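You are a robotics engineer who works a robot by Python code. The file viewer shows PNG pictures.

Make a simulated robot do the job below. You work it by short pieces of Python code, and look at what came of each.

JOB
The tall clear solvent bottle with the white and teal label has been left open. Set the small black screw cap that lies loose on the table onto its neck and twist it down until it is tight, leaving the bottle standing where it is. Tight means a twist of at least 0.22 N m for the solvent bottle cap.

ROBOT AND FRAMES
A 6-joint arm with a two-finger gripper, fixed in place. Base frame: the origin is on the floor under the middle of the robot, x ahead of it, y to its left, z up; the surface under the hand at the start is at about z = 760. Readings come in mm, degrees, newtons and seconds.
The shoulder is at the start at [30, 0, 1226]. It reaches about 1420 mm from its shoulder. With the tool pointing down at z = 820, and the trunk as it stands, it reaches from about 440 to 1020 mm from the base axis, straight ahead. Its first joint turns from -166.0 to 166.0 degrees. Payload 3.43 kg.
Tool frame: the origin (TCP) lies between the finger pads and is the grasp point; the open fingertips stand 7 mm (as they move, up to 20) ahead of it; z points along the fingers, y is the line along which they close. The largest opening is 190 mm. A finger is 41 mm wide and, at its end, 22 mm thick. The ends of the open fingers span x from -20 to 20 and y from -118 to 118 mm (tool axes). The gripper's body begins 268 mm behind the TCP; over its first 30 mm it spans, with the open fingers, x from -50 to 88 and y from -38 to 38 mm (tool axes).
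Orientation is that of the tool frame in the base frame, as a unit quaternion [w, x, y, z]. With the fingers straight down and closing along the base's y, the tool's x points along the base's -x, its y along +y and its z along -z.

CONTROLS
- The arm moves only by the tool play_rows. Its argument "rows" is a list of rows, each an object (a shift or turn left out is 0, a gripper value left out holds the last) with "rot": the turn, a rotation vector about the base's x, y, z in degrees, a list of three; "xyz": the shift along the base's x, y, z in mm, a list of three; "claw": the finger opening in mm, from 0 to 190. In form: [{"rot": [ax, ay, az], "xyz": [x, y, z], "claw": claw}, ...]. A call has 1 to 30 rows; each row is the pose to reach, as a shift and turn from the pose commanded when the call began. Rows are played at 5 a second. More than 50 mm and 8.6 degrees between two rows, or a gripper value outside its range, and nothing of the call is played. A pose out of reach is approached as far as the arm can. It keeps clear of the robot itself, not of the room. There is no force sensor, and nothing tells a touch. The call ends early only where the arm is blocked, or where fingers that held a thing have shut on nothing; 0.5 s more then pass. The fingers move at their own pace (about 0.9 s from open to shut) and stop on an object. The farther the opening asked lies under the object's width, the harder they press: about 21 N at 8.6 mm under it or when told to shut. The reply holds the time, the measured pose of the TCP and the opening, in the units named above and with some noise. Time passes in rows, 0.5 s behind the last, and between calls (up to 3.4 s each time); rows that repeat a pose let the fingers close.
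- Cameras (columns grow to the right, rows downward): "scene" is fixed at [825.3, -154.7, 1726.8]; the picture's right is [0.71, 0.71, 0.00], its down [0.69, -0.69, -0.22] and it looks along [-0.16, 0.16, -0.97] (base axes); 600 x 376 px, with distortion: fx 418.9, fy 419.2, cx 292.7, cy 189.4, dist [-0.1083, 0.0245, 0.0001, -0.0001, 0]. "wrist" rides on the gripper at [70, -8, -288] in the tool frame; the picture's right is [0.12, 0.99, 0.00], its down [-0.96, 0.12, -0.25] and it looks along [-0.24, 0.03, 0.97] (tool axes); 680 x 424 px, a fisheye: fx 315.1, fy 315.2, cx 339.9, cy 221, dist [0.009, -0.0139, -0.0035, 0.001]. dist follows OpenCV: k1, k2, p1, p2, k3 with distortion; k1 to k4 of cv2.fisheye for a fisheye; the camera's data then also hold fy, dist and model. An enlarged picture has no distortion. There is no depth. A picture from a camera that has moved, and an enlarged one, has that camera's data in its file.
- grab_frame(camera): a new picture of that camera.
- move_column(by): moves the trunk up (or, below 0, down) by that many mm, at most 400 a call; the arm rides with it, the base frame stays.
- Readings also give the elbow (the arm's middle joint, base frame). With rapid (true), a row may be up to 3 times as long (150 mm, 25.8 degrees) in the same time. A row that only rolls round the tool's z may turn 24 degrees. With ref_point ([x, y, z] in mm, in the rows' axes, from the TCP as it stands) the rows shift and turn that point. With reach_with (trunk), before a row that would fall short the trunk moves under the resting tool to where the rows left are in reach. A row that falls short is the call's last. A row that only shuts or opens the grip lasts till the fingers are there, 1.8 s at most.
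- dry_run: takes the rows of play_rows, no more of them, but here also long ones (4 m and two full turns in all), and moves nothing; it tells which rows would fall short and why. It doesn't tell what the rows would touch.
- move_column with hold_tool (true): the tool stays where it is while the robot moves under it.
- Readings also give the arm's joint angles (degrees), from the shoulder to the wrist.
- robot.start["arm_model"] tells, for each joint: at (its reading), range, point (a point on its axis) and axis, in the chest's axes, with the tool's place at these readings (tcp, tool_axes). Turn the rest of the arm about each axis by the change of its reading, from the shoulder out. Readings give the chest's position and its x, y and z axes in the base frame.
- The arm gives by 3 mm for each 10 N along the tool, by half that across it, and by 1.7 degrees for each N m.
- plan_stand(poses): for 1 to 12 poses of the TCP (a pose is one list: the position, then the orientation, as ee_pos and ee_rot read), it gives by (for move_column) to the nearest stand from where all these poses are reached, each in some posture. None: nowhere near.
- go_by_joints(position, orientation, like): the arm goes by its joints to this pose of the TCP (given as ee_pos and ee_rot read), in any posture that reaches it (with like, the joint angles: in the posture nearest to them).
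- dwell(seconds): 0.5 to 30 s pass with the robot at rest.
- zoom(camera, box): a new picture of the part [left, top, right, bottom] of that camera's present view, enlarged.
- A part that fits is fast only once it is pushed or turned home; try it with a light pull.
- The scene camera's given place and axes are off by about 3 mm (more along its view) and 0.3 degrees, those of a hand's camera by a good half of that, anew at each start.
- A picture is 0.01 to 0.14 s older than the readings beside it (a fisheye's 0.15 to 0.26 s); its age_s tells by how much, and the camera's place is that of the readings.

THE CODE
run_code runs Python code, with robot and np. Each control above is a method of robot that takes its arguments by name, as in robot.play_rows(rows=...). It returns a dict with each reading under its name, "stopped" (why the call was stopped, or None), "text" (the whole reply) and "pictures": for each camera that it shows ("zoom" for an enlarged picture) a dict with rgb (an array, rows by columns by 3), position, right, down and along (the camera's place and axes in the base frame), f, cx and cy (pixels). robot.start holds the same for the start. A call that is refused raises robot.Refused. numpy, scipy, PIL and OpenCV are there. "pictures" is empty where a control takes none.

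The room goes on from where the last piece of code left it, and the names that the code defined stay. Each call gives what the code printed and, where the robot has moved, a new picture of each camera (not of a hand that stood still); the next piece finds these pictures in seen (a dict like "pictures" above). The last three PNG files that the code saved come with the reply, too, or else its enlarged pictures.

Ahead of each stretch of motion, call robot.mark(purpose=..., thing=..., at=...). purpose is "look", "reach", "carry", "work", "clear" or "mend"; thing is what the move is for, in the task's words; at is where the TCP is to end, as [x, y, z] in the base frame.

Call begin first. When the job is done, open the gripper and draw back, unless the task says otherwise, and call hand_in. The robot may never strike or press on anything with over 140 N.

Request:
begin()

```text
The code runs in /workdir/runs/start0.
clock: 0.0
ee_pos: [728.3, 115.7, 1208.0]
ee_rot: [0.0, 0.0, 1.0, -0.001]
opening: 189.9
joint angles: [-9.5, 25.5, 0.0, 83.4, 0.0, 71.2, 9.5]
elbow: [310.1, 45.1, 1721.9]
trunk travel left (down, up): [-203.0, 237.0]
chest position: [1.7, 0.8, 1224.4]
chest axes: [[1.0, -0.0002, -0.0008], [0.0002, 1.0, 0.0], [0.0008, 0.0, 1.0]]
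at 0 s; pictures: scene, wrist
```

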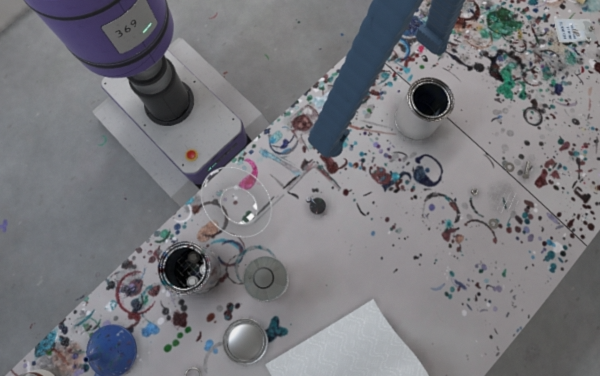

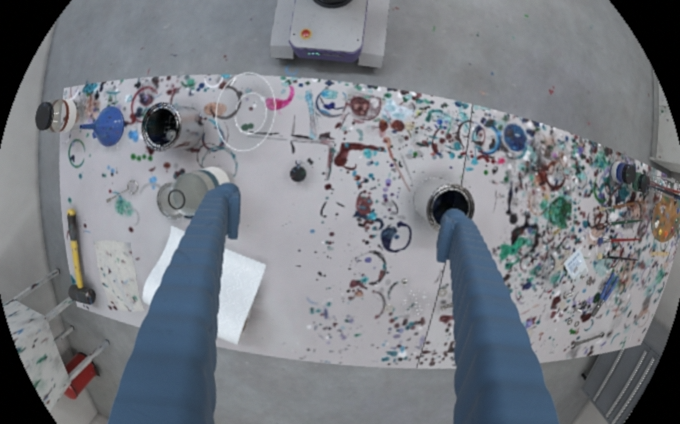

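```python
import json
print(robot.start.keys())
print(robot.start['text'])
print(json.dumps(robot.start['arm_model'],default=str))
for k,p in robot.start['pictures'].items():
    print(k,{a:b for a,b in p.items() if a!='rgb'})
from PIL import Image
z1=robot.zoom(camera='scene',box=[215,230,315,330]); Image.fromarray(z1['pictures']['zoom']['rgb']).save('z1.png')
z2=robot.zoom(camera='scene',box=[287,176,347,236]); Image.fromarray(z2['pictures']['zoom']['rgb']).save('z2.png')
z3=robot.zoom(camera='wrist',box=[140,140,260,250]); Image.fromarray(z3['pictures']['zoom']['rgb']).save('z3.png')
for z in (z1,z2,z3):
    print({a:b for a,b in z['pictures']['zoom'].items() if a!='rgb'}, z['pictures']['zoom']['rgb'].shape)
```

```text
dict_keys(['stopped', 'text', 'clock', 'ee_pos', 'ee_rot', 'opening', 'joint angles', 'elbow', 'trunk travel left (down, up)', 'chest position', 'chest axes', 'pictures', 'arm_model'])
clock: 0.0
ee_pos: [728.3, 115.7, 1208.0]
ee_rot: [0.0, 0.0, 1.0, -0.001]
opening: 189.9
joint angles: [-9.5, 25.5, 0.0, 83.4, 0.0, 71.2, 9.5]
elbow: [310.1, 45.1, 1721.9]
trunk travel left (down, up): [-203.0, 237.0]
chest position: [1.7, 0.8, 1224.4]
chest axes: [[1.0, -0.0002, -0.0008], [0.0002, 1.0, 0.0], [0.0008, 0.0, 1.0]]
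{"at": [-9.48, 25.46, 0.0, 83.37, 0.0, 71.17, 9.48], "range": [[-164.0, 164.0], [-84.0, 118.0], [0.0, 0.0], [2.0, 147.0], [-164.0, 164.0], [-115.0, 115.0], [-172.0, 172.0]], "point": [[29.1, 0.0, -176.5], [29.0, 0.0, 1.5], [101.3, 12.0, 156.0], [310.3, 47.0, 497.1], [453.1, 70.8, 495.4], [726.1, 116.4, 401.2], [726.2, 116.4, 331.2]], "axis": [[0.0008, 0.0, -1.0], [-0.1646, 0.9864, -0.0001], [0.0, 0.0, 0.0], [-0.1646, 0.9864, -0.0001], [0.9338, 0.1558, -0.322], [-0.1646, 0.9864, -0.0001], [0.0008, 0.0, -1.0]], "slides": [false, false, false, false, false, false, false], "tcp": [726.5, 116.4, -13.8], "tool_axes": [[-1.0, 0.0001, -0.0008], [0.0001, 1.0, 0.0], [0.0008, 0.0, -1.0]]}
scene {'position': array([ 825.3, -154.7, 1726.8]), 'right': array([0.7063, 0.7079, 0.    ]), 'down': array([ 0.6899, -0.6883, -0.2243]), 'along': array([-0.1588,  0.1584, -0.9745]), 'f': 418.9, 'cx': 292.7, 'cy': 189.4, 'fy': 419.2, 'dist': array([-1.083e-01,  2.450e-02,  1.000e-04, -1.000e-04,  0.000e+00]), 'model': 'radial', 'age_s': 0.1}
wrist {'position': array([ 658.2,  108.2, 1495.9]), 'right': array([-1.185e-01,  9.929e-01,  1.000e-04]), 'down': array([0.962 , 0.1148, 0.2477]), 'along': array([ 0.246 ,  0.0295, -0.9688]), 'f': 315.1, 'cx': 339.9, 'cy': 221.0, 'fy': 315.2, 'dist': array([ 0.009 , -0.0139, -0.0035,  0.001 ]), 'model': 'fisheye', 'age_s': 0.215}
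{'position': array([ 825.3, -154.7, 1726.8]), 'right': array([0.7063, 0.7079, 0.    ]), 'down': array([ 0.6899, -0.6883, -0.2243]), 'along': array([-0.1588,  0.1584, -0.9745]), 'f': 1545.6, 'cx': 403.9, 'cy': -150.1, 'age_s': 0.1} (377, 600, 3)
{'position': array([ 825.3, -154.7, 1726.8]), 'right': array([0.7063, 0.7079, 0.    ]), 'down': array([ 0.6899, -0.6883, -0.2243]), 'along': array([-0.1588,  0.1584, -0.9745]), 'f': 2621.9, 'cx': 147.3, 'cy': 84.2, 'age_s': 0.1} (377, 600, 3)
{'position': array([ 658.2,  108.2, 1495.9]), 'right': array([-1.185e-01,  9.929e-01,  1.000e-04]), 'down': array([0.962 , 0.1148, 0.2477]), 'along': array([ 0.246 ,  0.0295, -0.9688]), 'f': 1371.2, 'cx': 1035.8, 'cy': 476.5, 'age_s': 0.215} (680, 680, 3)
at 0 s; pictures: z1.png, z2.png, z3.png
```

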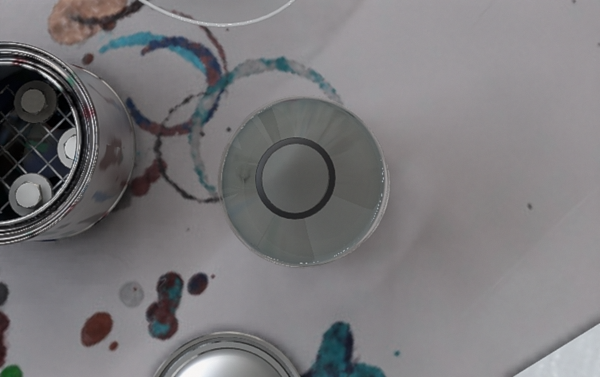

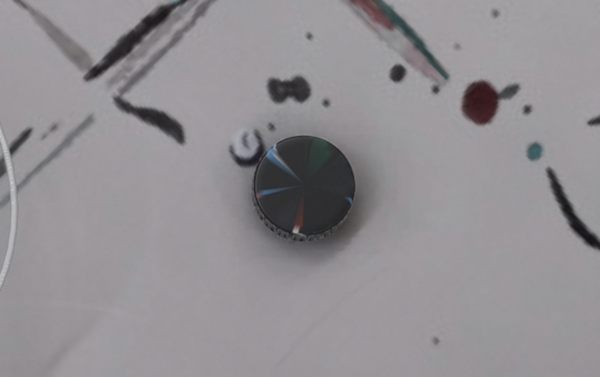

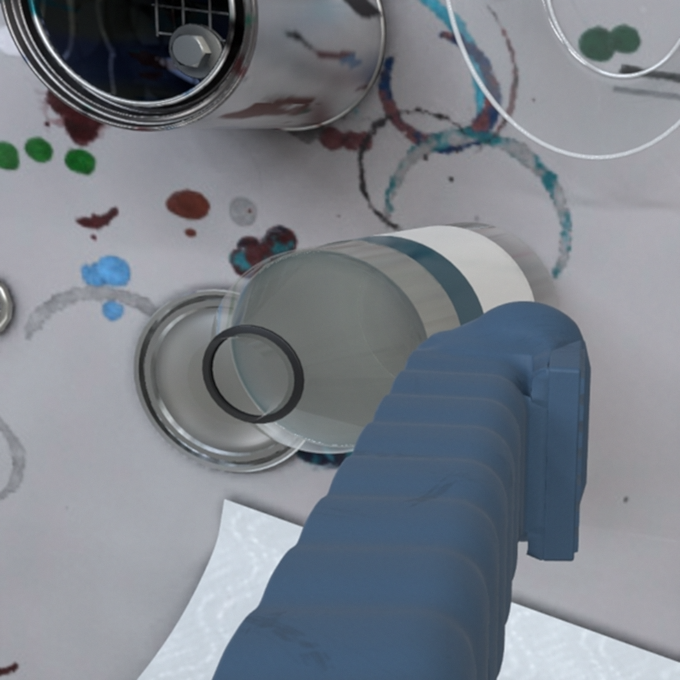

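```python
import cv2
from scipy.spatial.transform import Rotation as Rot
from scipy.optimize import least_squares
def ray(p,u,v):
    fy=p.get('fy',p['f'])
    if p.get('model')=='fisheye':
        K=np.array([[p['f'],0,p['cx']],[0,fy,p['cy']],[0,0,1]])
        x,y=cv2.fisheye.undistortPoints(np.array([[[u,v]]],float),K,np.array(p['dist'],float))[0,0]
    elif p.get('model')=='radial':
        K=np.array([[p['f'],0,p['cx']],[0,fy,p['cy']],[0,0,1]])
        x,y=cv2.undistortPoints(np.array([[[u,v]]],float),K,np.array(p['dist'],float))[0,0]
    else:
        x,y=(u-p['cx'])/p['f'],(v-p['cy'])/fy
    d=x*np.array(p['right'])+y*np.array(p['down'])+np.array(p['along'])
    return np.array(p['position'],float),d/np.linalg.norm(d)
def proj(p,X):
    X=np.atleast_2d(np.array(X,float))-p['position']
    c=np.stack([X@p['right'],X@p['down'],X@p['along']],1)
    fy=p.get('fy',p['f'])
    K=np.array([[p['f'],0,p['cx']],[0,fy,p['cy']],[0,0,1]])
    if p.get('model')=='fisheye':
        return cv2.fisheye.projectPoints(c[None],np.zeros(3),np.zeros(3),K,np.array(p['dist'],float))[0][0]
    if p.get('model')=='radial':
        return cv2.projectPoints(c,np.zeros(3),np.zeros(3),K,np.array(p['dist'],float))[0][:,0]
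    return np.stack([c[:,0]/c[:,2]*p['f']+p['cx'],c[:,1]/c[:,2]*fy+p['cy']],1)
def tri(rays):
    A=np.zeros((3,3));b=np.zeros(3)
    for o,d in rays:
        M=np.eye(3)-np.outer(d,d);A+=M;b+=M@o
    X=np.linalg.solve(A,b)
    return X,[np.linalg.norm(np.cross(X-o,d)) for o,d in rays]
def onz(p,u,v,z):
    o,d=ray(p,u,v);return o+d*(z-o[2])/d[2]
def Z(cam,box,name=None):
    r=robot.zoom(camera=cam,box=[int(b) for b in box]);p=r['pictures']['zoom']
    if name: Image.fromarray(p['rgb']).save(name)
    return p
p1,p2,p3=[z['pictures']['zoom'] for z in (z1,z2,z3)]
X,e=tri([ray(p1,295.5,177.5),ray(p3,253.5,374)]);print('neck',X,e, 'diam',81/p1['f']*((X-p1['position'])@p1['along']))
p4=Z('wrist',[268,143,328,203],'z4.png')
p5=Z('scene',[235,250,295,310],'z5.png')
p6=Z('wrist',[150,160,240,240],'z6.png')
print(onz(p2,305,185,775))
```

```text
neck [ 782.51712656 -180.29934033  976.95264474] [np.float64(3.2268105069079267), np.float64(3.226810506907781)] diam 38.43858943591631
[738.36641027  14.25598344 775.        ]
at 0 s; pictures: z4.png, z5.png, z6.png
```

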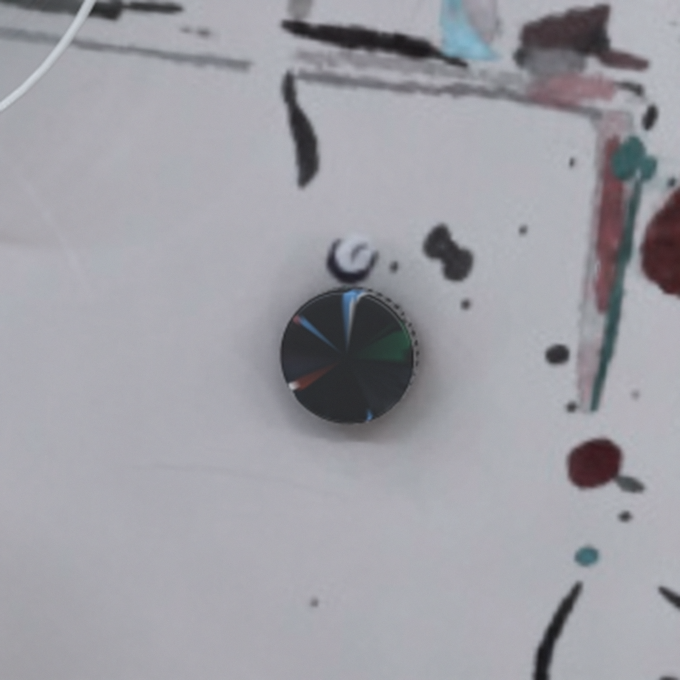

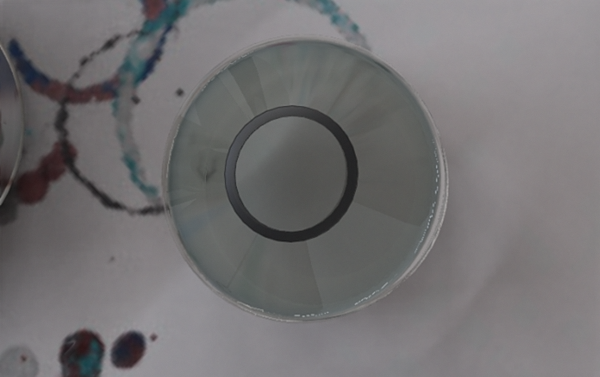

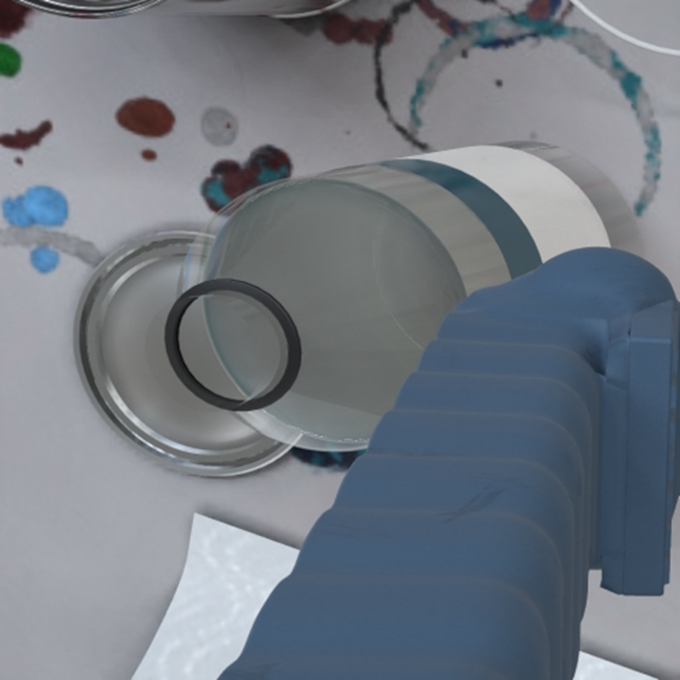

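```python
X,e=tri([ray(p2,305,185),ray(p4,347.5,356.5)]);print('cap',X,e,'diam',100/p2['f']*((X-p2['position'])@p2['along']),134/p4['f']*((X-p4['position'])@p4['along']))
for a,b in [((398,73),(557,354)),((535,151),(587,556)),((480,101),(595,463)),((326,103),(466,304)),((309,36),(523,230)),((436,340),(314,603))]:
    print(tri([ray(p2,*a),ray(p4,*b)]))
p7=Z('wrist',[158,180,198,220],'z7.png')
im=p7['rgb'].astype(float); im=np.clip((im-90)*3,0,255).astype(np.uint8); Image.fromarray(im).save('z7c.png')
p8=Z('scene',[245,259,283,297]); im=p8['rgb'].astype(float); im=np.clip((im-70)*3,0,255).astype(np.uint8); Image.fromarray(im).save('z8c.png')
```

```text
cap [740.37852013  18.10364411 764.96067831] [np.float64(3.5828042938835147), np.float64(3.58280429388356)] diam 37.307679439224245 38.33434770885702
(array([733.90138627,  76.93361399, 751.76511082]), [np.float64(3.711744094520614), np.float64(3.7117440945207743)])
(array([791.79457957,  91.82226388, 753.20024711]), [np.float64(3.9816920691165953), np.float64(3.981692069116516)])
(array([763.85565437,  91.1401419 , 753.24513446]), [np.float64(4.075451218192246), np.float64(4.075451218192337)])
(array([722.68229527,  49.1622147 , 750.90498821]), [np.float64(3.7739907470475336), np.float64(3.7739907470475074)])
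(array([699.72093656,  63.44412761, 750.65990692]), [np.float64(3.7794780440783327), np.float64(3.7794780440781146)])
(array([815.07629849,  12.85495146, 754.95591505]), [np.float64(4.0269263842498635), np.float64(4.026926384250124)])
at 0 s; pictures: z7.png, z7c.png, z8c.png
```

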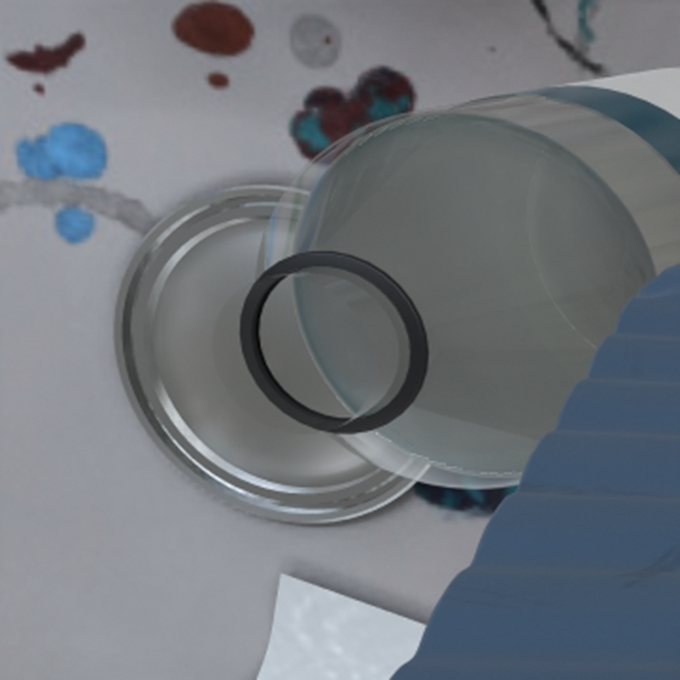

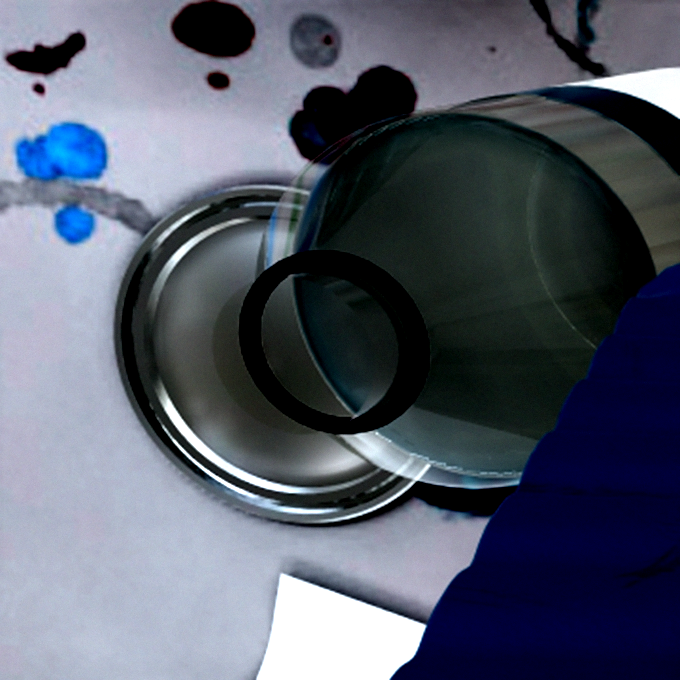

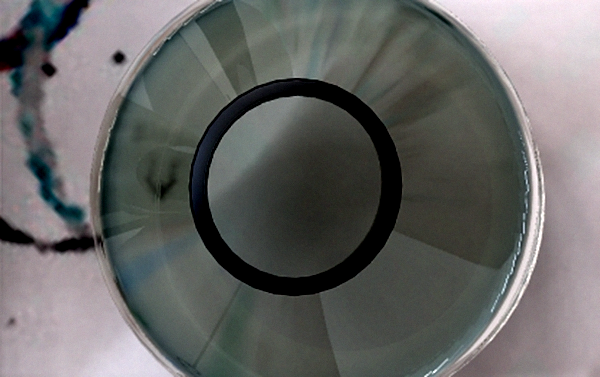

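```python
views={}
def capture(name,cam='wrist'):
    tiles=[]
    if cam=='wrist':
        for x0 in (130,270,410):
            for y0 in (20,150,280):
                tiles.append(Z('wrist',[x0,y0,x0+140,y0+140]))
    else:
        for x0 in (60,220,380):
            for y0 in (60,165,270):
                tiles.append(Z('scene',[x0,y0,x0+168,y0+105]))
    views[name]=tiles
    return tiles
t=capture('w0'); s=capture('s0','scene')
for p in t: print(p['position'],p['right'],p['along'],p['f'],p['cx'],p['cy'])
r=robot.grab_frame(camera='wrist'); print(r.keys(), r['text'])
a=Z('wrist',[195,170,265,250],'f1.png'); b=Z('wrist',[420,195,490,275],'f2.png')
c=Z('wrist',[190,50,310,170],'f3.png')
```

```text
[ 658.2  108.2 1495.9] [-1.185e-01  9.929e-01  1.000e-04] [ 0.246   0.0295 -0.9688] 928.6 891.9 859.3
[ 658.2  108.2 1495.9] [-1.185e-01  9.929e-01  1.000e-04] [ 0.246   0.0295 -0.9688] 1179.0 945.8 344.6
[ 658.2  108.2 1495.9] [-1.185e-01  9.929e-01  1.000e-04] [ 0.246   0.0295 -0.9688] 934.4 893.1 -173.4
[ 658.2  108.2 1495.9] [-1.185e-01  9.929e-01  1.000e-04] [ 0.246   0.0295 -0.9688] 1214.7 339.3 917.6
[ 658.2  108.2 1495.9] [-1.185e-01  9.929e-01  1.000e-04] [ 0.246   0.0295 -0.9688] 1480.6 339.2 344.8
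[ 658.2  108.2 1495.9] [-1.185e-01  9.929e-01  1.000e-04] [ 0.246   0.0295 -0.9688] 1223.5 339.3 -231.9
[ 658.2  108.2 1495.9] [-1.185e-01  9.929e-01  1.000e-04] [ 0.246   0.0295 -0.9688] 927.5 -212.3 858.9
[ 658.2  108.2 1495.9] [-1.185e-01  9.929e-01  1.000e-04] [ 0.246   0.0295 -0.9688] 1178.0 -266.5 344.3
[ 658.2  108.2 1495.9] [-1.185e-01  9.929e-01  1.000e-04] [ 0.246   0.0295 -0.9688] 933.2 -213.6 -173.0
dict_keys(['stopped', 'text', 'taken', 'pictures']) taken
at 0 s; pictures: f1.png, f2.png, f3.png
```

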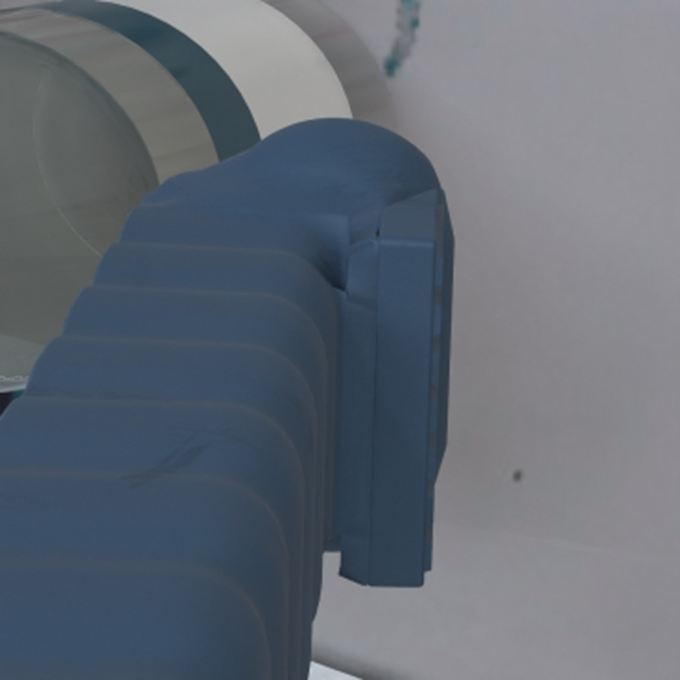

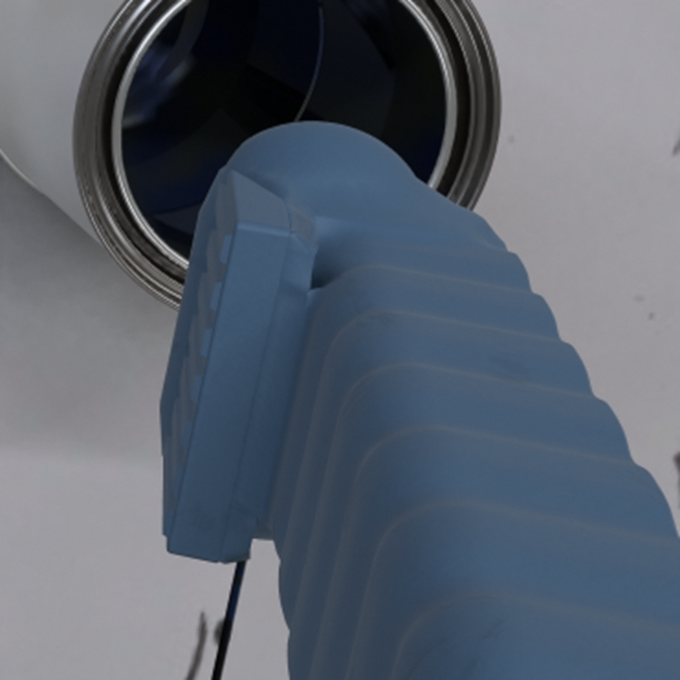

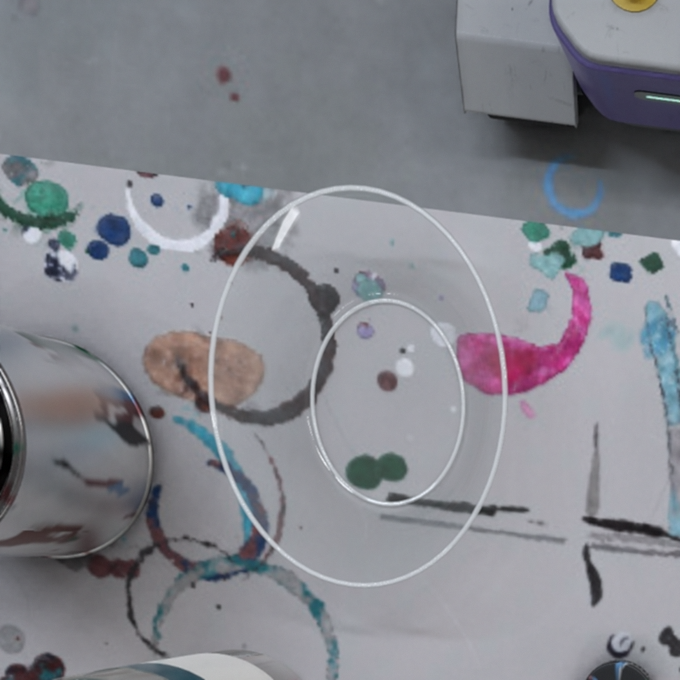

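```python
cmd_p=np.array([728.3,115.7,1208.0]); cmd_yaw=0.0; cmd_claw=190.0
def mk(target,yaw,claw,n,ease=0.25):
    # trapezoid profile
    t=np.linspace(0,1,2001); v=np.minimum(1,np.minimum(t,1-t)/ease); s=np.cumsum(v); s=(s-s[0])/(s[-1]-s[0])
    ss=np.interp(np.arange(1,n+1)/n,t,s)
    return [dict(xyz=[float(x) for x in (np.array(target)-cmd_p)*k],rot=[0,0,float((yaw-cmd_yaw)*k)],claw=float(cmd_claw+(claw-cmd_claw)*k)) for k in ss]
def R_(p,yaw): return dict(xyz=[float(x) for x in np.array(p)-cmd_p],rot=[0,0,float(yaw-cmd_yaw)])
rows=[R_([735,60,1030],75),R_([740,18,860],150),R_([740,18,780],150),R_([740,18,1050],150),R_([782,-180,1050],150),R_([782,-180,1005],150),R_([782,-180,1005],60),R_([782,-180,1005],-30),R_([782,-180,1005],-120),R_([782,-180,1005],-179)]
print(robot.dry_run(rows=rows)['text'])
rows=mk([740,18,865],150,75,23,0.2)
print(np.abs(np.diff([0]+[r['rot'][2] for r in rows])).max())
print(robot.dry_run(rows=rows)['text'])
```

```text
every row is in reach
8.152173913043526
every row is in reach
at 0 s; pictures: scene, wrist
```

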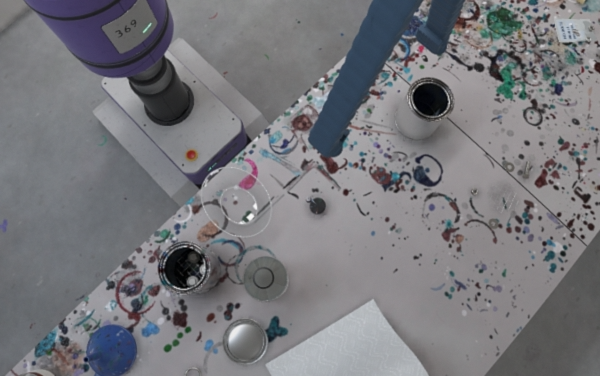

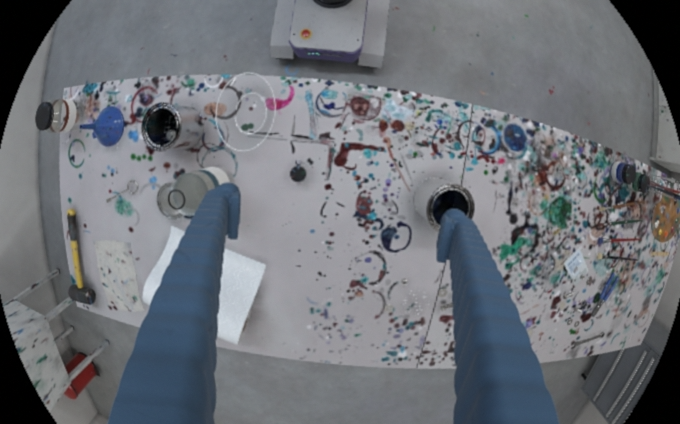

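```python
log=[]
def play(rows,target,yaw,claw):
    global cmd_p,cmd_yaw,cmd_claw
    r=robot.play_rows(rows=rows)
    cmd_p=np.array(target,float);cmd_yaw=float(yaw);cmd_claw=float(claw)
    log.append((cmd_p.copy(),cmd_yaw,{k:v for k,v in r.items() if k!='pictures'}))
    print(r['text']); print('stopped',r['stopped'])
    return r
def go(target,yaw,claw,n,ease=0.25):
    return play(mk(target,yaw,claw,n,ease),target,yaw,claw)
robot.mark(purpose='reach',thing='small black screw cap',at=[740,18,782])
r1=go([740,18,865],150,70,23,0.2)
t=capture('w1')
print(t[0]['position'],t[0]['right'],t[0]['along'])
```

```text
clock: 6.0
ee_pos: [739.4, 17.7, 867.0]
ee_rot: [0.001, 0.965, -0.262, -0.001]
opening: 69.6
joint angles: [-1.5, 43.5, 0.0, 101.2, 0.0, 35.4, -148.2]
elbow: [456.7, 11.8, 1604.0]
joints allow a turn about the tool's z of: [320.0, -20.0]
trunk travel left (down, up): [-203.0, 237.0]
chest position: [2.0, 0.8, 1224.4]
chest axes: [[1.0, -0.0001, -0.001], [0.0001, 1.0, 0.0], [0.001, 0.0, 1.0]]
stopped None
[ 805.    -9.7 1154.1] [-0.3983 -0.9172  0.0017] [-0.2294  0.0979 -0.9684]
at 6 s; pictures: scene, wrist, 042_zoom.png, 043_zoom.png, 044_zoom.png
```

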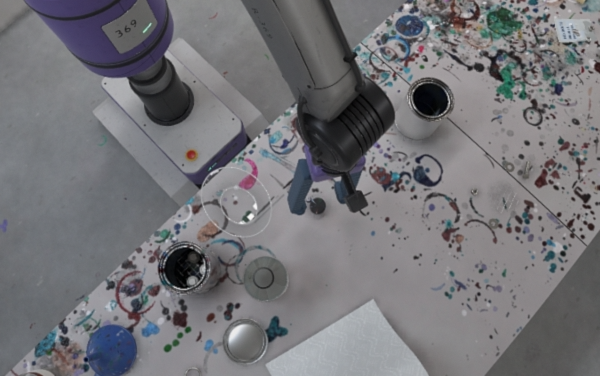

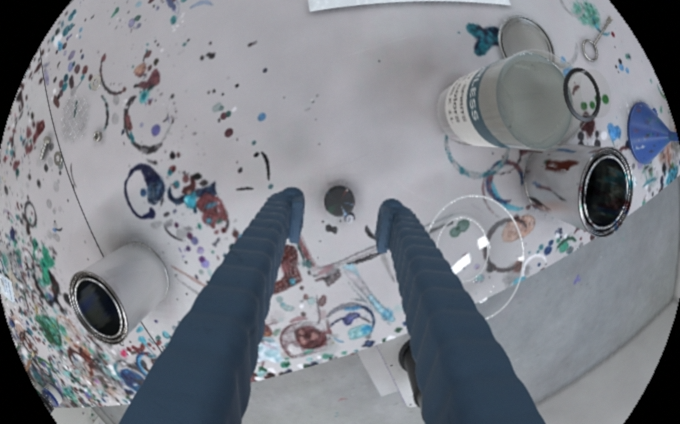

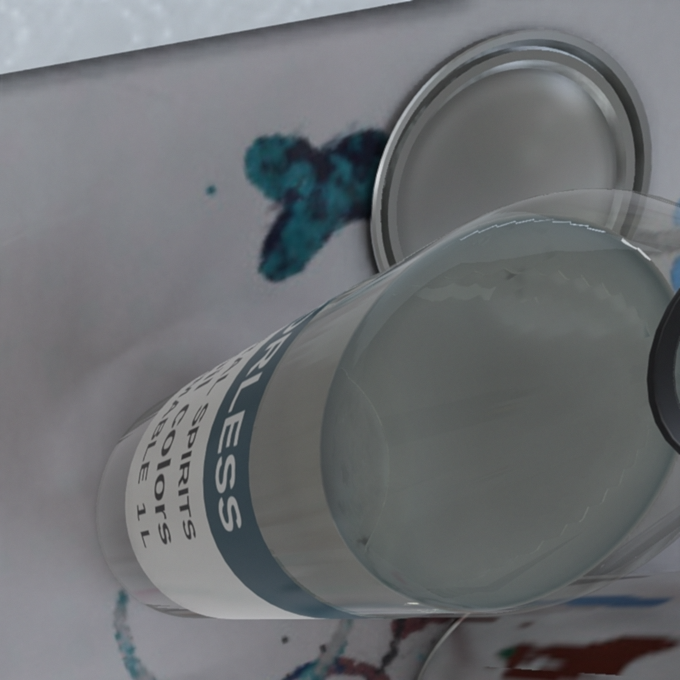

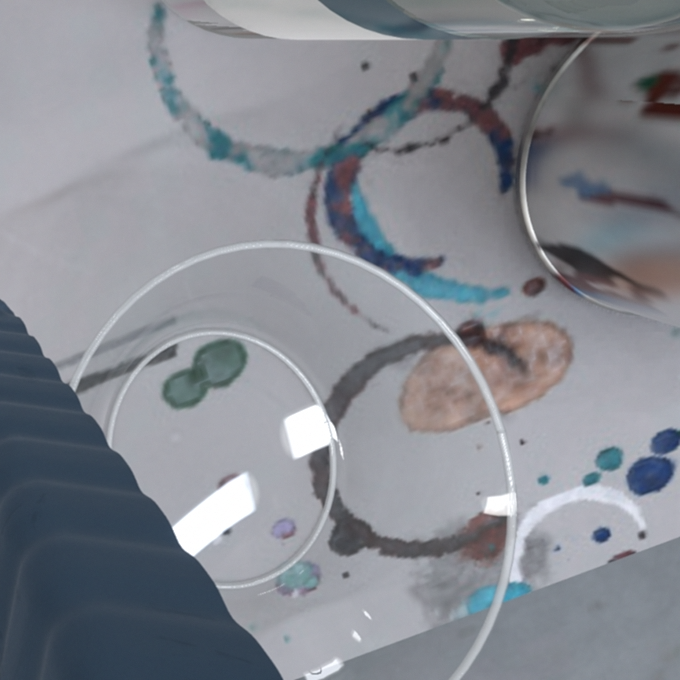

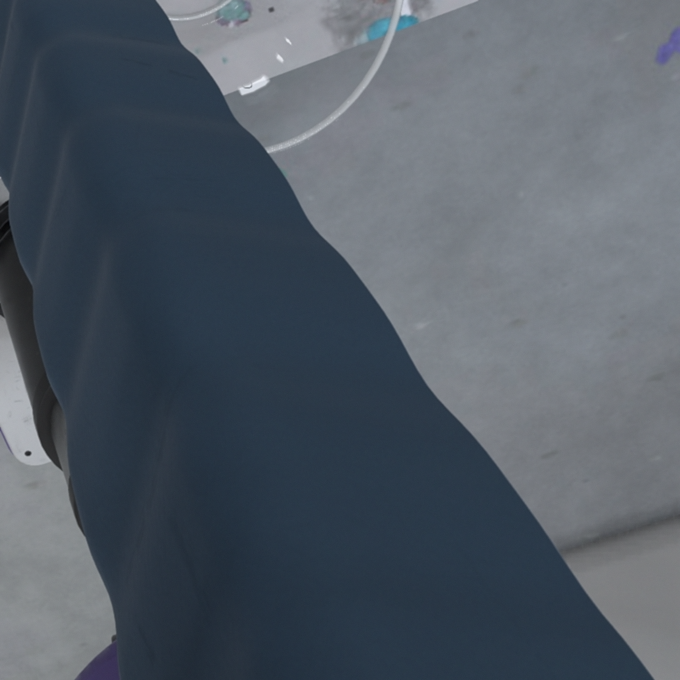

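```python
q1=Z('wrist',[280,160,400,260],'a1.png')
q2=Z('wrist',[558,62,622,126],'a2.png')
q3=Z('wrist',[310,171,370,231],'a3.png')
for q in (q1,q2,q3): print({a:b for a,b in q.items() if a!='rgb'})
print({a:b for a,b in seen['wrist'].items() if a!='rgb'})
s1=capture('s1','scene')
```

```text
{'position': array([ 805. ,   -9.7, 1154.1]), 'right': array([-0.3983, -0.9172,  0.0017]), 'down': array([-0.8881,  0.3862,  0.2495]), 'along': array([-0.2294,  0.0979, -0.9684]), 'f': 1743.4, 'cx': 339.5, 'cy': 403.0, 'age_s': 0.203}
{'position': array([ 805. ,   -9.7, 1154.1]), 'right': array([-0.3983, -0.9172,  0.0017]), 'down': array([-0.8881,  0.3862,  0.2495]), 'along': array([-0.2294,  0.0979, -0.9684]), 'f': 1109.3, 'cx': -956.7, 'cy': 1009.2, 'age_s': 0.203}
{'position': array([ 805. ,   -9.7, 1154.1]), 'right': array([-0.3983, -0.9172,  0.0017]), 'down': array([-0.8881,  0.3862,  0.2495]), 'along': array([-0.2294,  0.0979, -0.9684]), 'f': 2536.7, 'cx': 339.3, 'cy': 503.1, 'age_s': 0.203}
{'position': array([ 805. ,   -9.7, 1154.1]), 'right': array([-0.3983, -0.9172,  0.0017]), 'down': array([-0.8881,  0.3862,  0.2495]), 'along': array([-0.2294,  0.0979, -0.9684]), 'f': 315.1, 'cx': 339.9, 'cy': 221.0, 'fy': 315.2, 'dist': array([ 0.009 , -0.0139, -0.0035,  0.001 ]), 'model': 'fisheye', 'age_s': 0.203}
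at 6 s; pictures: a1.png, a2.png, a3.png
```

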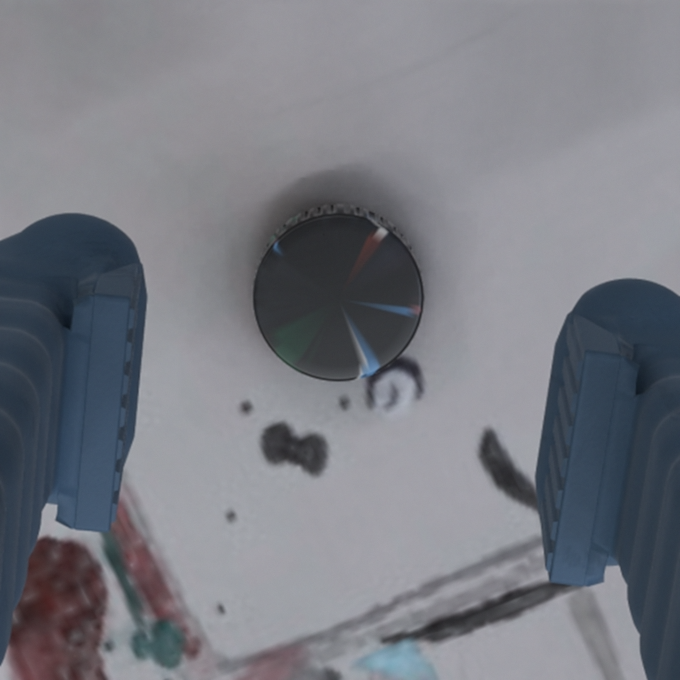

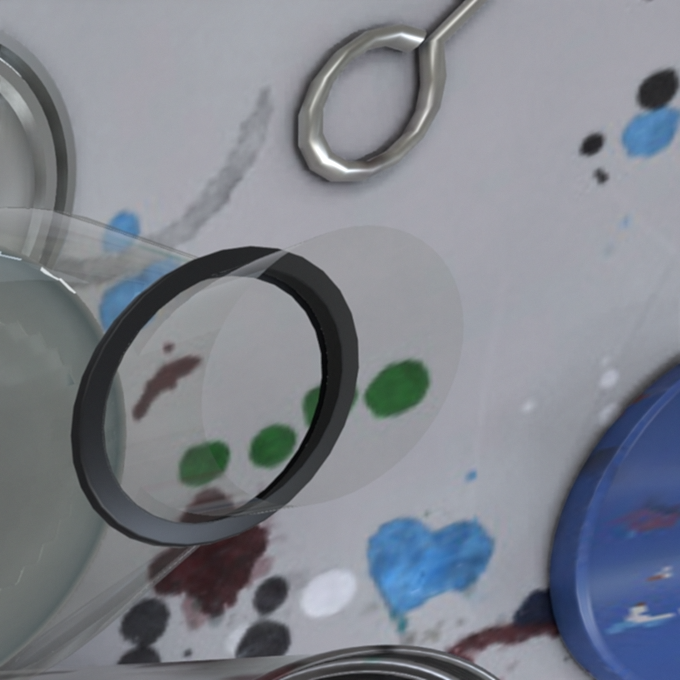

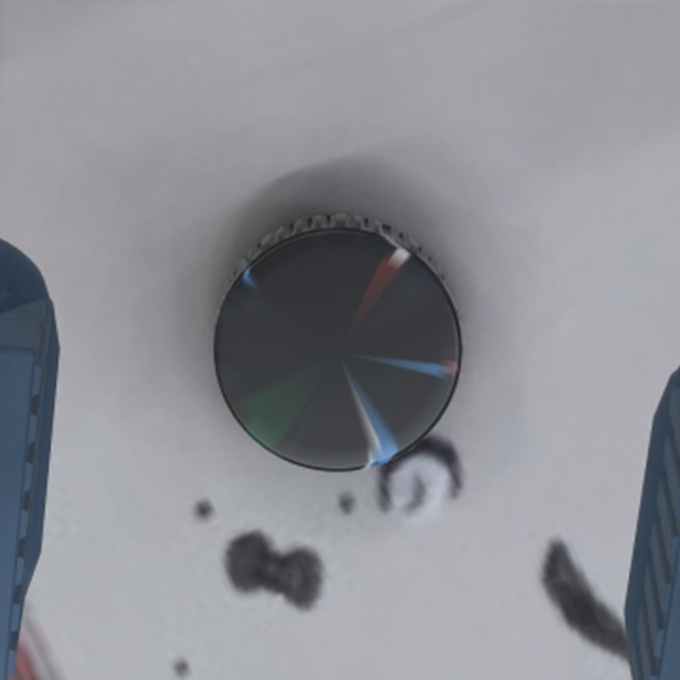

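```python
X0,X1,Y0,Y1,RES=520,1000,-330,420,0.5
gx,gy=np.meshgrid(np.arange(X0,X1,RES),np.arange(Y0,Y1,RES),indexing='ij')
def ortho(tiles,z=758):
    P=np.stack([gx.ravel(),gy.ravel(),np.full(gx.size,z)],1)
    out=np.zeros(gx.shape+(3,),np.uint8);best=np.full(gx.shape,-1.0)
    for p in tiles:
        uv=proj(p,P).astype(np.float32);h,w=p['rgb'].shape[:2]
        u=uv[:,0].reshape(gx.shape);v=uv[:,1].reshape(gx.shape)
        m=np.minimum(np.minimum(u,w-1-u),np.minimum(v,h-1-v))
        im=cv2.remap(p['rgb'],u,v,cv2.INTER_LINEAR)
        k=(m>best)&(m>0);out[k]=im[k];best[k]=m[k]
    return out
orth={k:ortho(v) for k,v in views.items()}
Image.fromarray(np.vstack([orth['w0'],orth['s0'],orth['w1']])).resize((750,1440)).save('o.png')
```

```text
at 6 s; pictures: o.png
```

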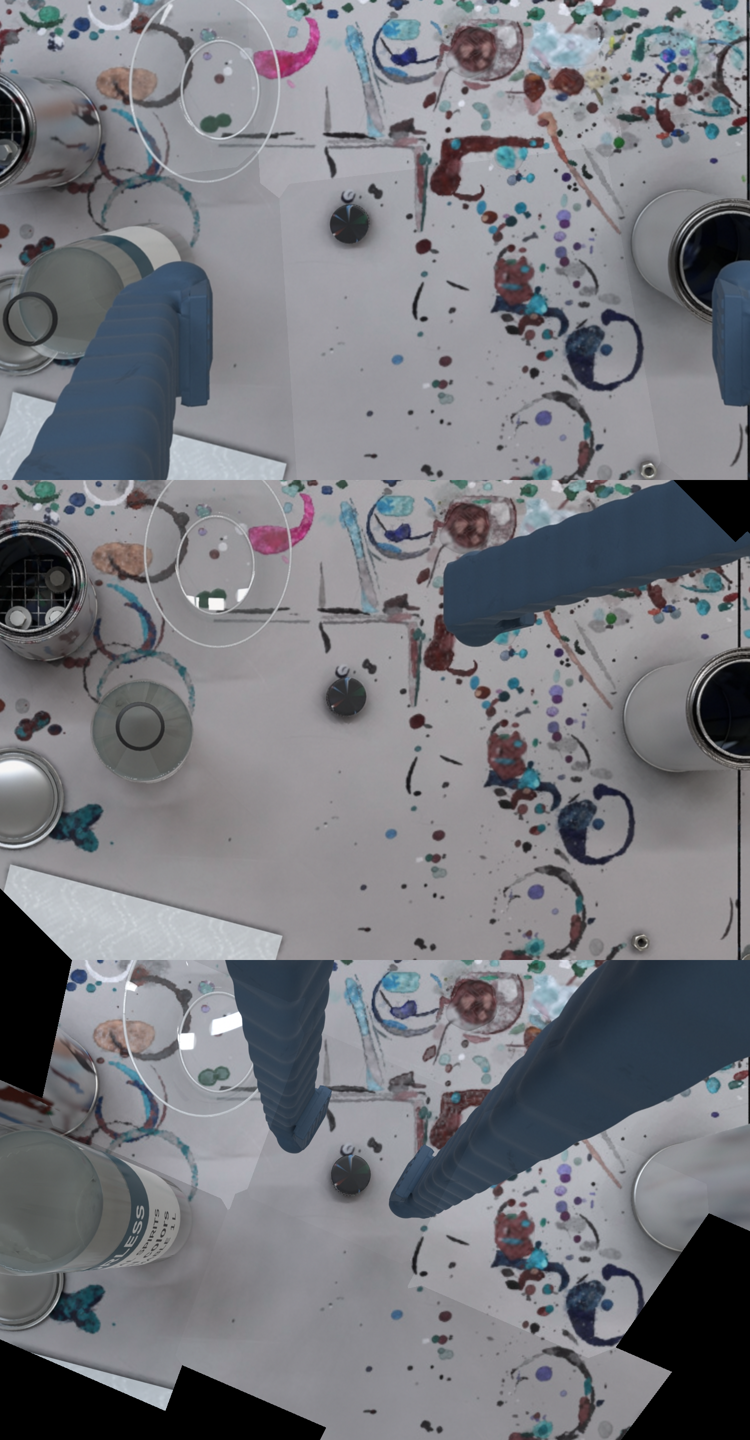

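```python
def Rc(p):
    M=np.stack([p['right'],p['down'],p['along']],1);u,_,vt=np.linalg.svd(M);return u@vt
def match(a,b,h=24,sr=34):
    A=cv2.GaussianBlur(orth[a],(0,0),1.2);B=cv2.GaussianBlur(orth[b],(0,0),1.2)
    Ag=cv2.cvtColor(A,cv2.COLOR_RGB2GRAY);Bg=cv2.cvtColor(B,cv2.COLOR_RGB2GRAY)
    pts=cv2.goodFeaturesToTrack(Ag,1500,0.004,18,blockSize=9)[:,0].astype(int)
    out=[]
    for u,v in pts:
        if min(u,v)<h+sr or u>=Ag.shape[1]-h-sr or v>=Ag.shape[0]-h-sr: continue
        T=Ag[v-h:v+h+1,u-h:u+h+1];S=Bg[v-h-sr:v+h+sr+1,u-h-sr:u+h+sr+1]
        if T.min()==0: continue
        c=cv2.matchTemplate(S,T,cv2.TM_CCOEFF_NORMED);_,m,_,(i,j)=cv2.minMaxLoc(c)
        if m<0.96 or min(i,j)==0 or max(i,j)==2*sr: continue
        di=0.5*(c[j,i-1]-c[j,i+1])/(c[j,i-1]-2*m+c[j,i+1]);dj=0.5*(c[j-1,i]-c[j+1,i])/(c[j-1,i]-2*m+c[j+1,i])
        out.append([X0+v*RES,Y0+u*RES,X0+(v+j+dj-sr)*RES,Y0+(u+i+di-sr)*RES])
    out=np.array(out)
    H,inl=cv2.findHomography(out[:,:2],out[:,2:],cv2.RANSAC,0.5)
    out=out[inl[:,0]>0]
    def cr(n,xy):
        p=views[n][0];P=np.c_[xy,np.full(len(xy),758.)]-p['position']
        c=np.stack([P@p['right'],P@p['down'],P@p['along']],1);return c/np.linalg.norm(c,axis=1)[:,None]
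    print(a,b,len(inl),len(out))
    return (a,b,cr(a,out[:,:2]),cr(b,out[:,2:]))
M=[match('w0','s0'),match('w1','w0'),match('w1','s0')]
def poses(x,wn):
    P={}
    for n in views:
        p=views[n][0];R=Rc(p);o=np.array(p['position'],float)
        if n[0]=='s': P[n]=(R@Rot.from_rotvec(np.radians(x[9:12])).as_matrix(),o+R@x[6:9])
        elif n in wn:
            i=13+6*wn.index(n)
            P[n]=(Rot.from_rotvec(np.radians(x[i+3:i+6])).as_matrix()@R@Rot.from_rotvec(np.radians(x[3:6])).as_matrix(),o+R@x[0:3]+x[i:i+3])
    return P
def BA(wn,sp=0.3,sr=0.05):
    def res(x):
        P=poses(x,wn);z=760+x[12];r=[]
        for a,b,ca,cb in M:
            da=ca@P[a][0].T;db=cb@P[b][0].T
            A=P[a][1]+da*((z-P[a][1][2])/da[:,2:3]);B=P[b][1]+db*((z-P[b][1][2])/db[:,2:3])
            r.append((A-B)[:,:2].ravel()/0.2)
        r+= [x[0:3]/1.8,x[3:6]/0.18,x[6:9]/np.array([3,3,6]),x[9:12]/0.3,[x[12]/10]]
        for i in range(len(wn)): r+=[x[13+6*i:16+6*i]/sp,x[16+6*i:19+6*i]/sr]
        return np.concatenate(r)
    s=least_squares(res,np.zeros(13+6*len(wn)))
    sd=np.sqrt(np.diag(np.linalg.inv(s.jac.T@s.jac)))
    np.set_printoptions(precision=3,suppress=True,linewidth=150)
    print('rms',np.sqrt(np.mean(s.fun**2))*0.2);print('he',s.x[:6],sd[:6]);print('sc',s.x[6:12],sd[6:12]);print('table',760+s.x[12],sd[12]);print(s.x[13:].reshape(-1,6))
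    return s.x,poses(s.x,wn)
xb,PP=BA(['w0','w1'])
def fix(p,n):
    q=dict(p);R,o=PP[n];q['position']=o;q['right'],q['down'],q['along']=R.T;return q
print('cap',tri([ray(fix(p2,'s0'),305,185),ray(fix(p4,'w0'),347.5,356.5),ray(fix(q3,'w1'),338,349.5)]))
print('ring',tri([ray(fix(p1,'s0'),295.5,177.5),ray(fix(p3,'w0'),253.5,374),ray(fix(q2,'w1'),214,396)]))
```

```text
w0 s0 432 412
w1 w0 282 268
w1 s0 278 264
rms 0.11839412090557949
he [-0.711 -1.637  0.023  0.02  -0.068  0.033] [0.33  0.513 1.638 0.036 0.051 0.145]
sc [ 2.52  -0.988 -2.299  0.126  0.168 -0.029] [0.669 0.578 1.748 0.018 0.04  0.147]
table 764.5526618050507 1.8408350584704842
[[-0.027 -0.02  -0.18   0.006  0.012 -0.02 ]
 [ 0.015 -0.003  0.168  0.015  0.004  0.016]]
cap (array([739.999,  19.82 , 777.007]), [np.float64(0.36251015549480214), np.float64(0.15110598806884196), np.float64(0.40671912256421383)])
ring (array([ 781.891, -176.998,  982.593]), [np.float64(0.09139473046290324), np.float64(0.27915208019505133), np.float64(0.34870599939457136)])
at 6 s; pictures: none, as the robot has not moved
```

```python
from scipy.ndimage import map_coordinates, gaussian_filter
def circ(c,r,a): return np.stack([c[0]+r*np.cos(a),c[1]+r*np.sin(a),np.full(len(a),c[2])],1)
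def edges(p,c,r,sign=1,w=8,n=120,sig=1.0,arange=None,thr=2):
    g=gaussian_filter(p['rgb'].astype(float).mean(2),sig)
    a=np.linspace(0,2*np.pi,n,endpoint=False) if arange is None else np.radians(np.linspace(*arange,n))
    uv=proj(p,circ(c,r,a));nn=proj(p,circ(c,r+0.1,a))-uv;nn/=np.linalg.norm(nn,axis=1)[:,None]
    t=np.arange(-w,w+.01,0.2);out=[]
    for q,m in zip(uv,nn):
        pr=map_coordinates(g,[q[1]+t*m[1],q[0]+t*m[0]],order=3 if False else 1);d=np.convolve(np.gradient(pr)*5,np.ones(5)/5,'same');d=np.abs(d) if sign==0 else sign*d
        i=d.argmax()
        if d[i]>thr and 2<i<len(t)-3: out.append(q+t[i]*m)
    return np.array(out)
def fitc(obs,c0,r0,fixed=None):
    def res(x):
        if fixed: 
            x=x.copy()
            for k,v in fixed.items(): x[k]=v
        o=[]
        for p,E in obs:
            d=np.c_[(E[:,0]-p['cx'])/p['f'],(E[:,1]-p['cy'])/p['f'],np.ones(len(E))]@np.stack([p['right'],p['down'],p['along']])
            P=p['position']+d*((x[2]-p['position'][2])/d[:,2:3])
            o.append(np.linalg.norm(P[:,:2]-x[:2],axis=1)-x[3])
        return np.concatenate(o)
    s=least_squares(res,np.r_[c0,r0].astype(float),loss='soft_l1',f_scale=0.1)
    x=s.x
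    if fixed:
        for k,v in fixed.items(): x[k]=v
    return x,np.median(np.abs(s.fun))
def draw(p,circs,name,pts=None,gain=1):
    im=np.clip(p['rgb'].astype(float)*gain,0,255).astype(np.uint8).copy()
    for (c,r,col) in circs:
        for u,v in proj(p,circ(c,r,np.linspace(0,2*np.pi,90))): cv2.circle(im,(int(round(u)),int(round(v))),1,col,-1)
    if pts is not None:
        for u,v in pts: cv2.circle(im,(int(round(u)),int(round(v))),2,(255,255,0),-1)
    Image.fromarray(im).save(name)
ims=[fix(p2,'s0'),fix(p4,'w0'),fix(q3,'w1')]
c=np.array([740,19.8,777.]);
# far side of the top rim only
obs=[]
for p in ims:
    az=np.degrees(np.arctan2(*(c-p['position'])[[1,0]]))
    obs.append((p,edges(p,c,18.7,1,6,80,1.0,(az-80,az+80))))
capfit,e=fitc(obs,c,18.7);print('cap top',capfit,e)
print('cap centre pt',tri([ray(ims[0],305,185),ray(ims[1],347.5,355.5),ray(ims[2],338,351)]))
Q2=fix(q2,'w1')
nt=np.array([(202,400),(215,345),(250,290),(300,245),(370,225),(430,247),(460,295),(463,335),(445,400),(400,460),(340,497),(290,507)],float)
E=edges(Q2,[781.9,-177,982.6],19.1,1,14,120)
ringfit,e=fitc([(Q2,E),(fix(p5,'s0'),edges(fix(p5,'s0'),[781.9,-177,982.6],19.1,1,5)),(fix(p7,'w0'),edges(fix(p7,'w0'),[781.9,-177,982.6],19.1,1,7))],[781.9,-177,982.6],19.1);print('ring',ringfit,e)
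nf,e=fitc([(Q2,nt)],[781.9,-177,995],16,fixed={0:ringfit[0],1:ringfit[1]});print('neck',nf,e)
draw(Q2,[(ringfit[:3],ringfit[3],(255,0,0)),(nf[:3],nf[3],(0,255,0))],'b1.png')
draw(ims[2],[(capfit[:3],capfit[3],(255,0,0)),([capfit[0],capfit[1],760+xb[12]],capfit[3],(0,255,0))],'b2.png',gain=1.5)
```

```text
cap top [739.922  19.706 778.044  18.664] 0.0769372531025585
cap centre pt (array([739.829,  19.849, 776.871]), [np.float64(0.4954369076910654), np.float64(0.1805471357671553), np.float64(0.3908224684725722)])
ring [ 781.69  -176.986  982.758   19.067] 0.1467472194928643
neck [ 781.69  -176.986  997.522   15.826] 0.13628277997658245
at 6 s; pictures: b1.png, b2.png
```

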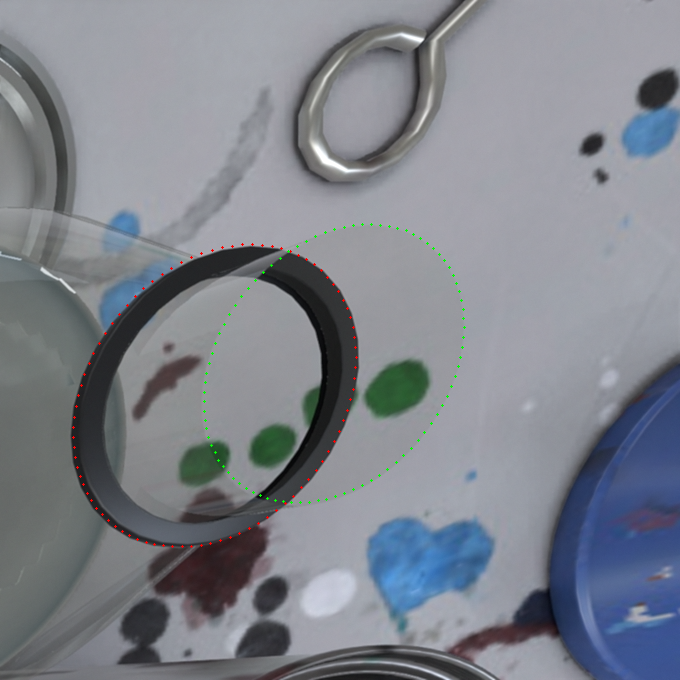

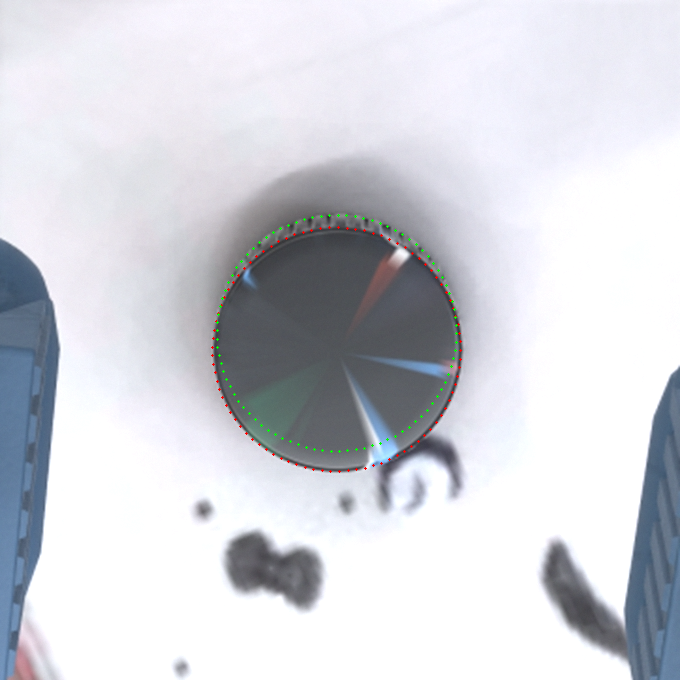

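```python
g1=Z('scene',[280,180,340,225],'g1.png')
g2=Z('wrist',[265,182,335,252]); g3=Z('wrist',[350,192,420,262])
for g,n in ((g2,'g2.png'),(g3,'g3.png'),(g1,'g1.png')):
    Image.fromarray(np.clip(g['rgb'].astype(float)*1.7,0,255).astype(np.uint8)).save(n)
print(r1['ee_pos'],r1['ee_rot'])
```

```text
[739.4, 17.7, 867.0] [0.001, 0.965, -0.262, -0.001]
at 6 s; pictures: g2.png, g3.png, g1.png
```

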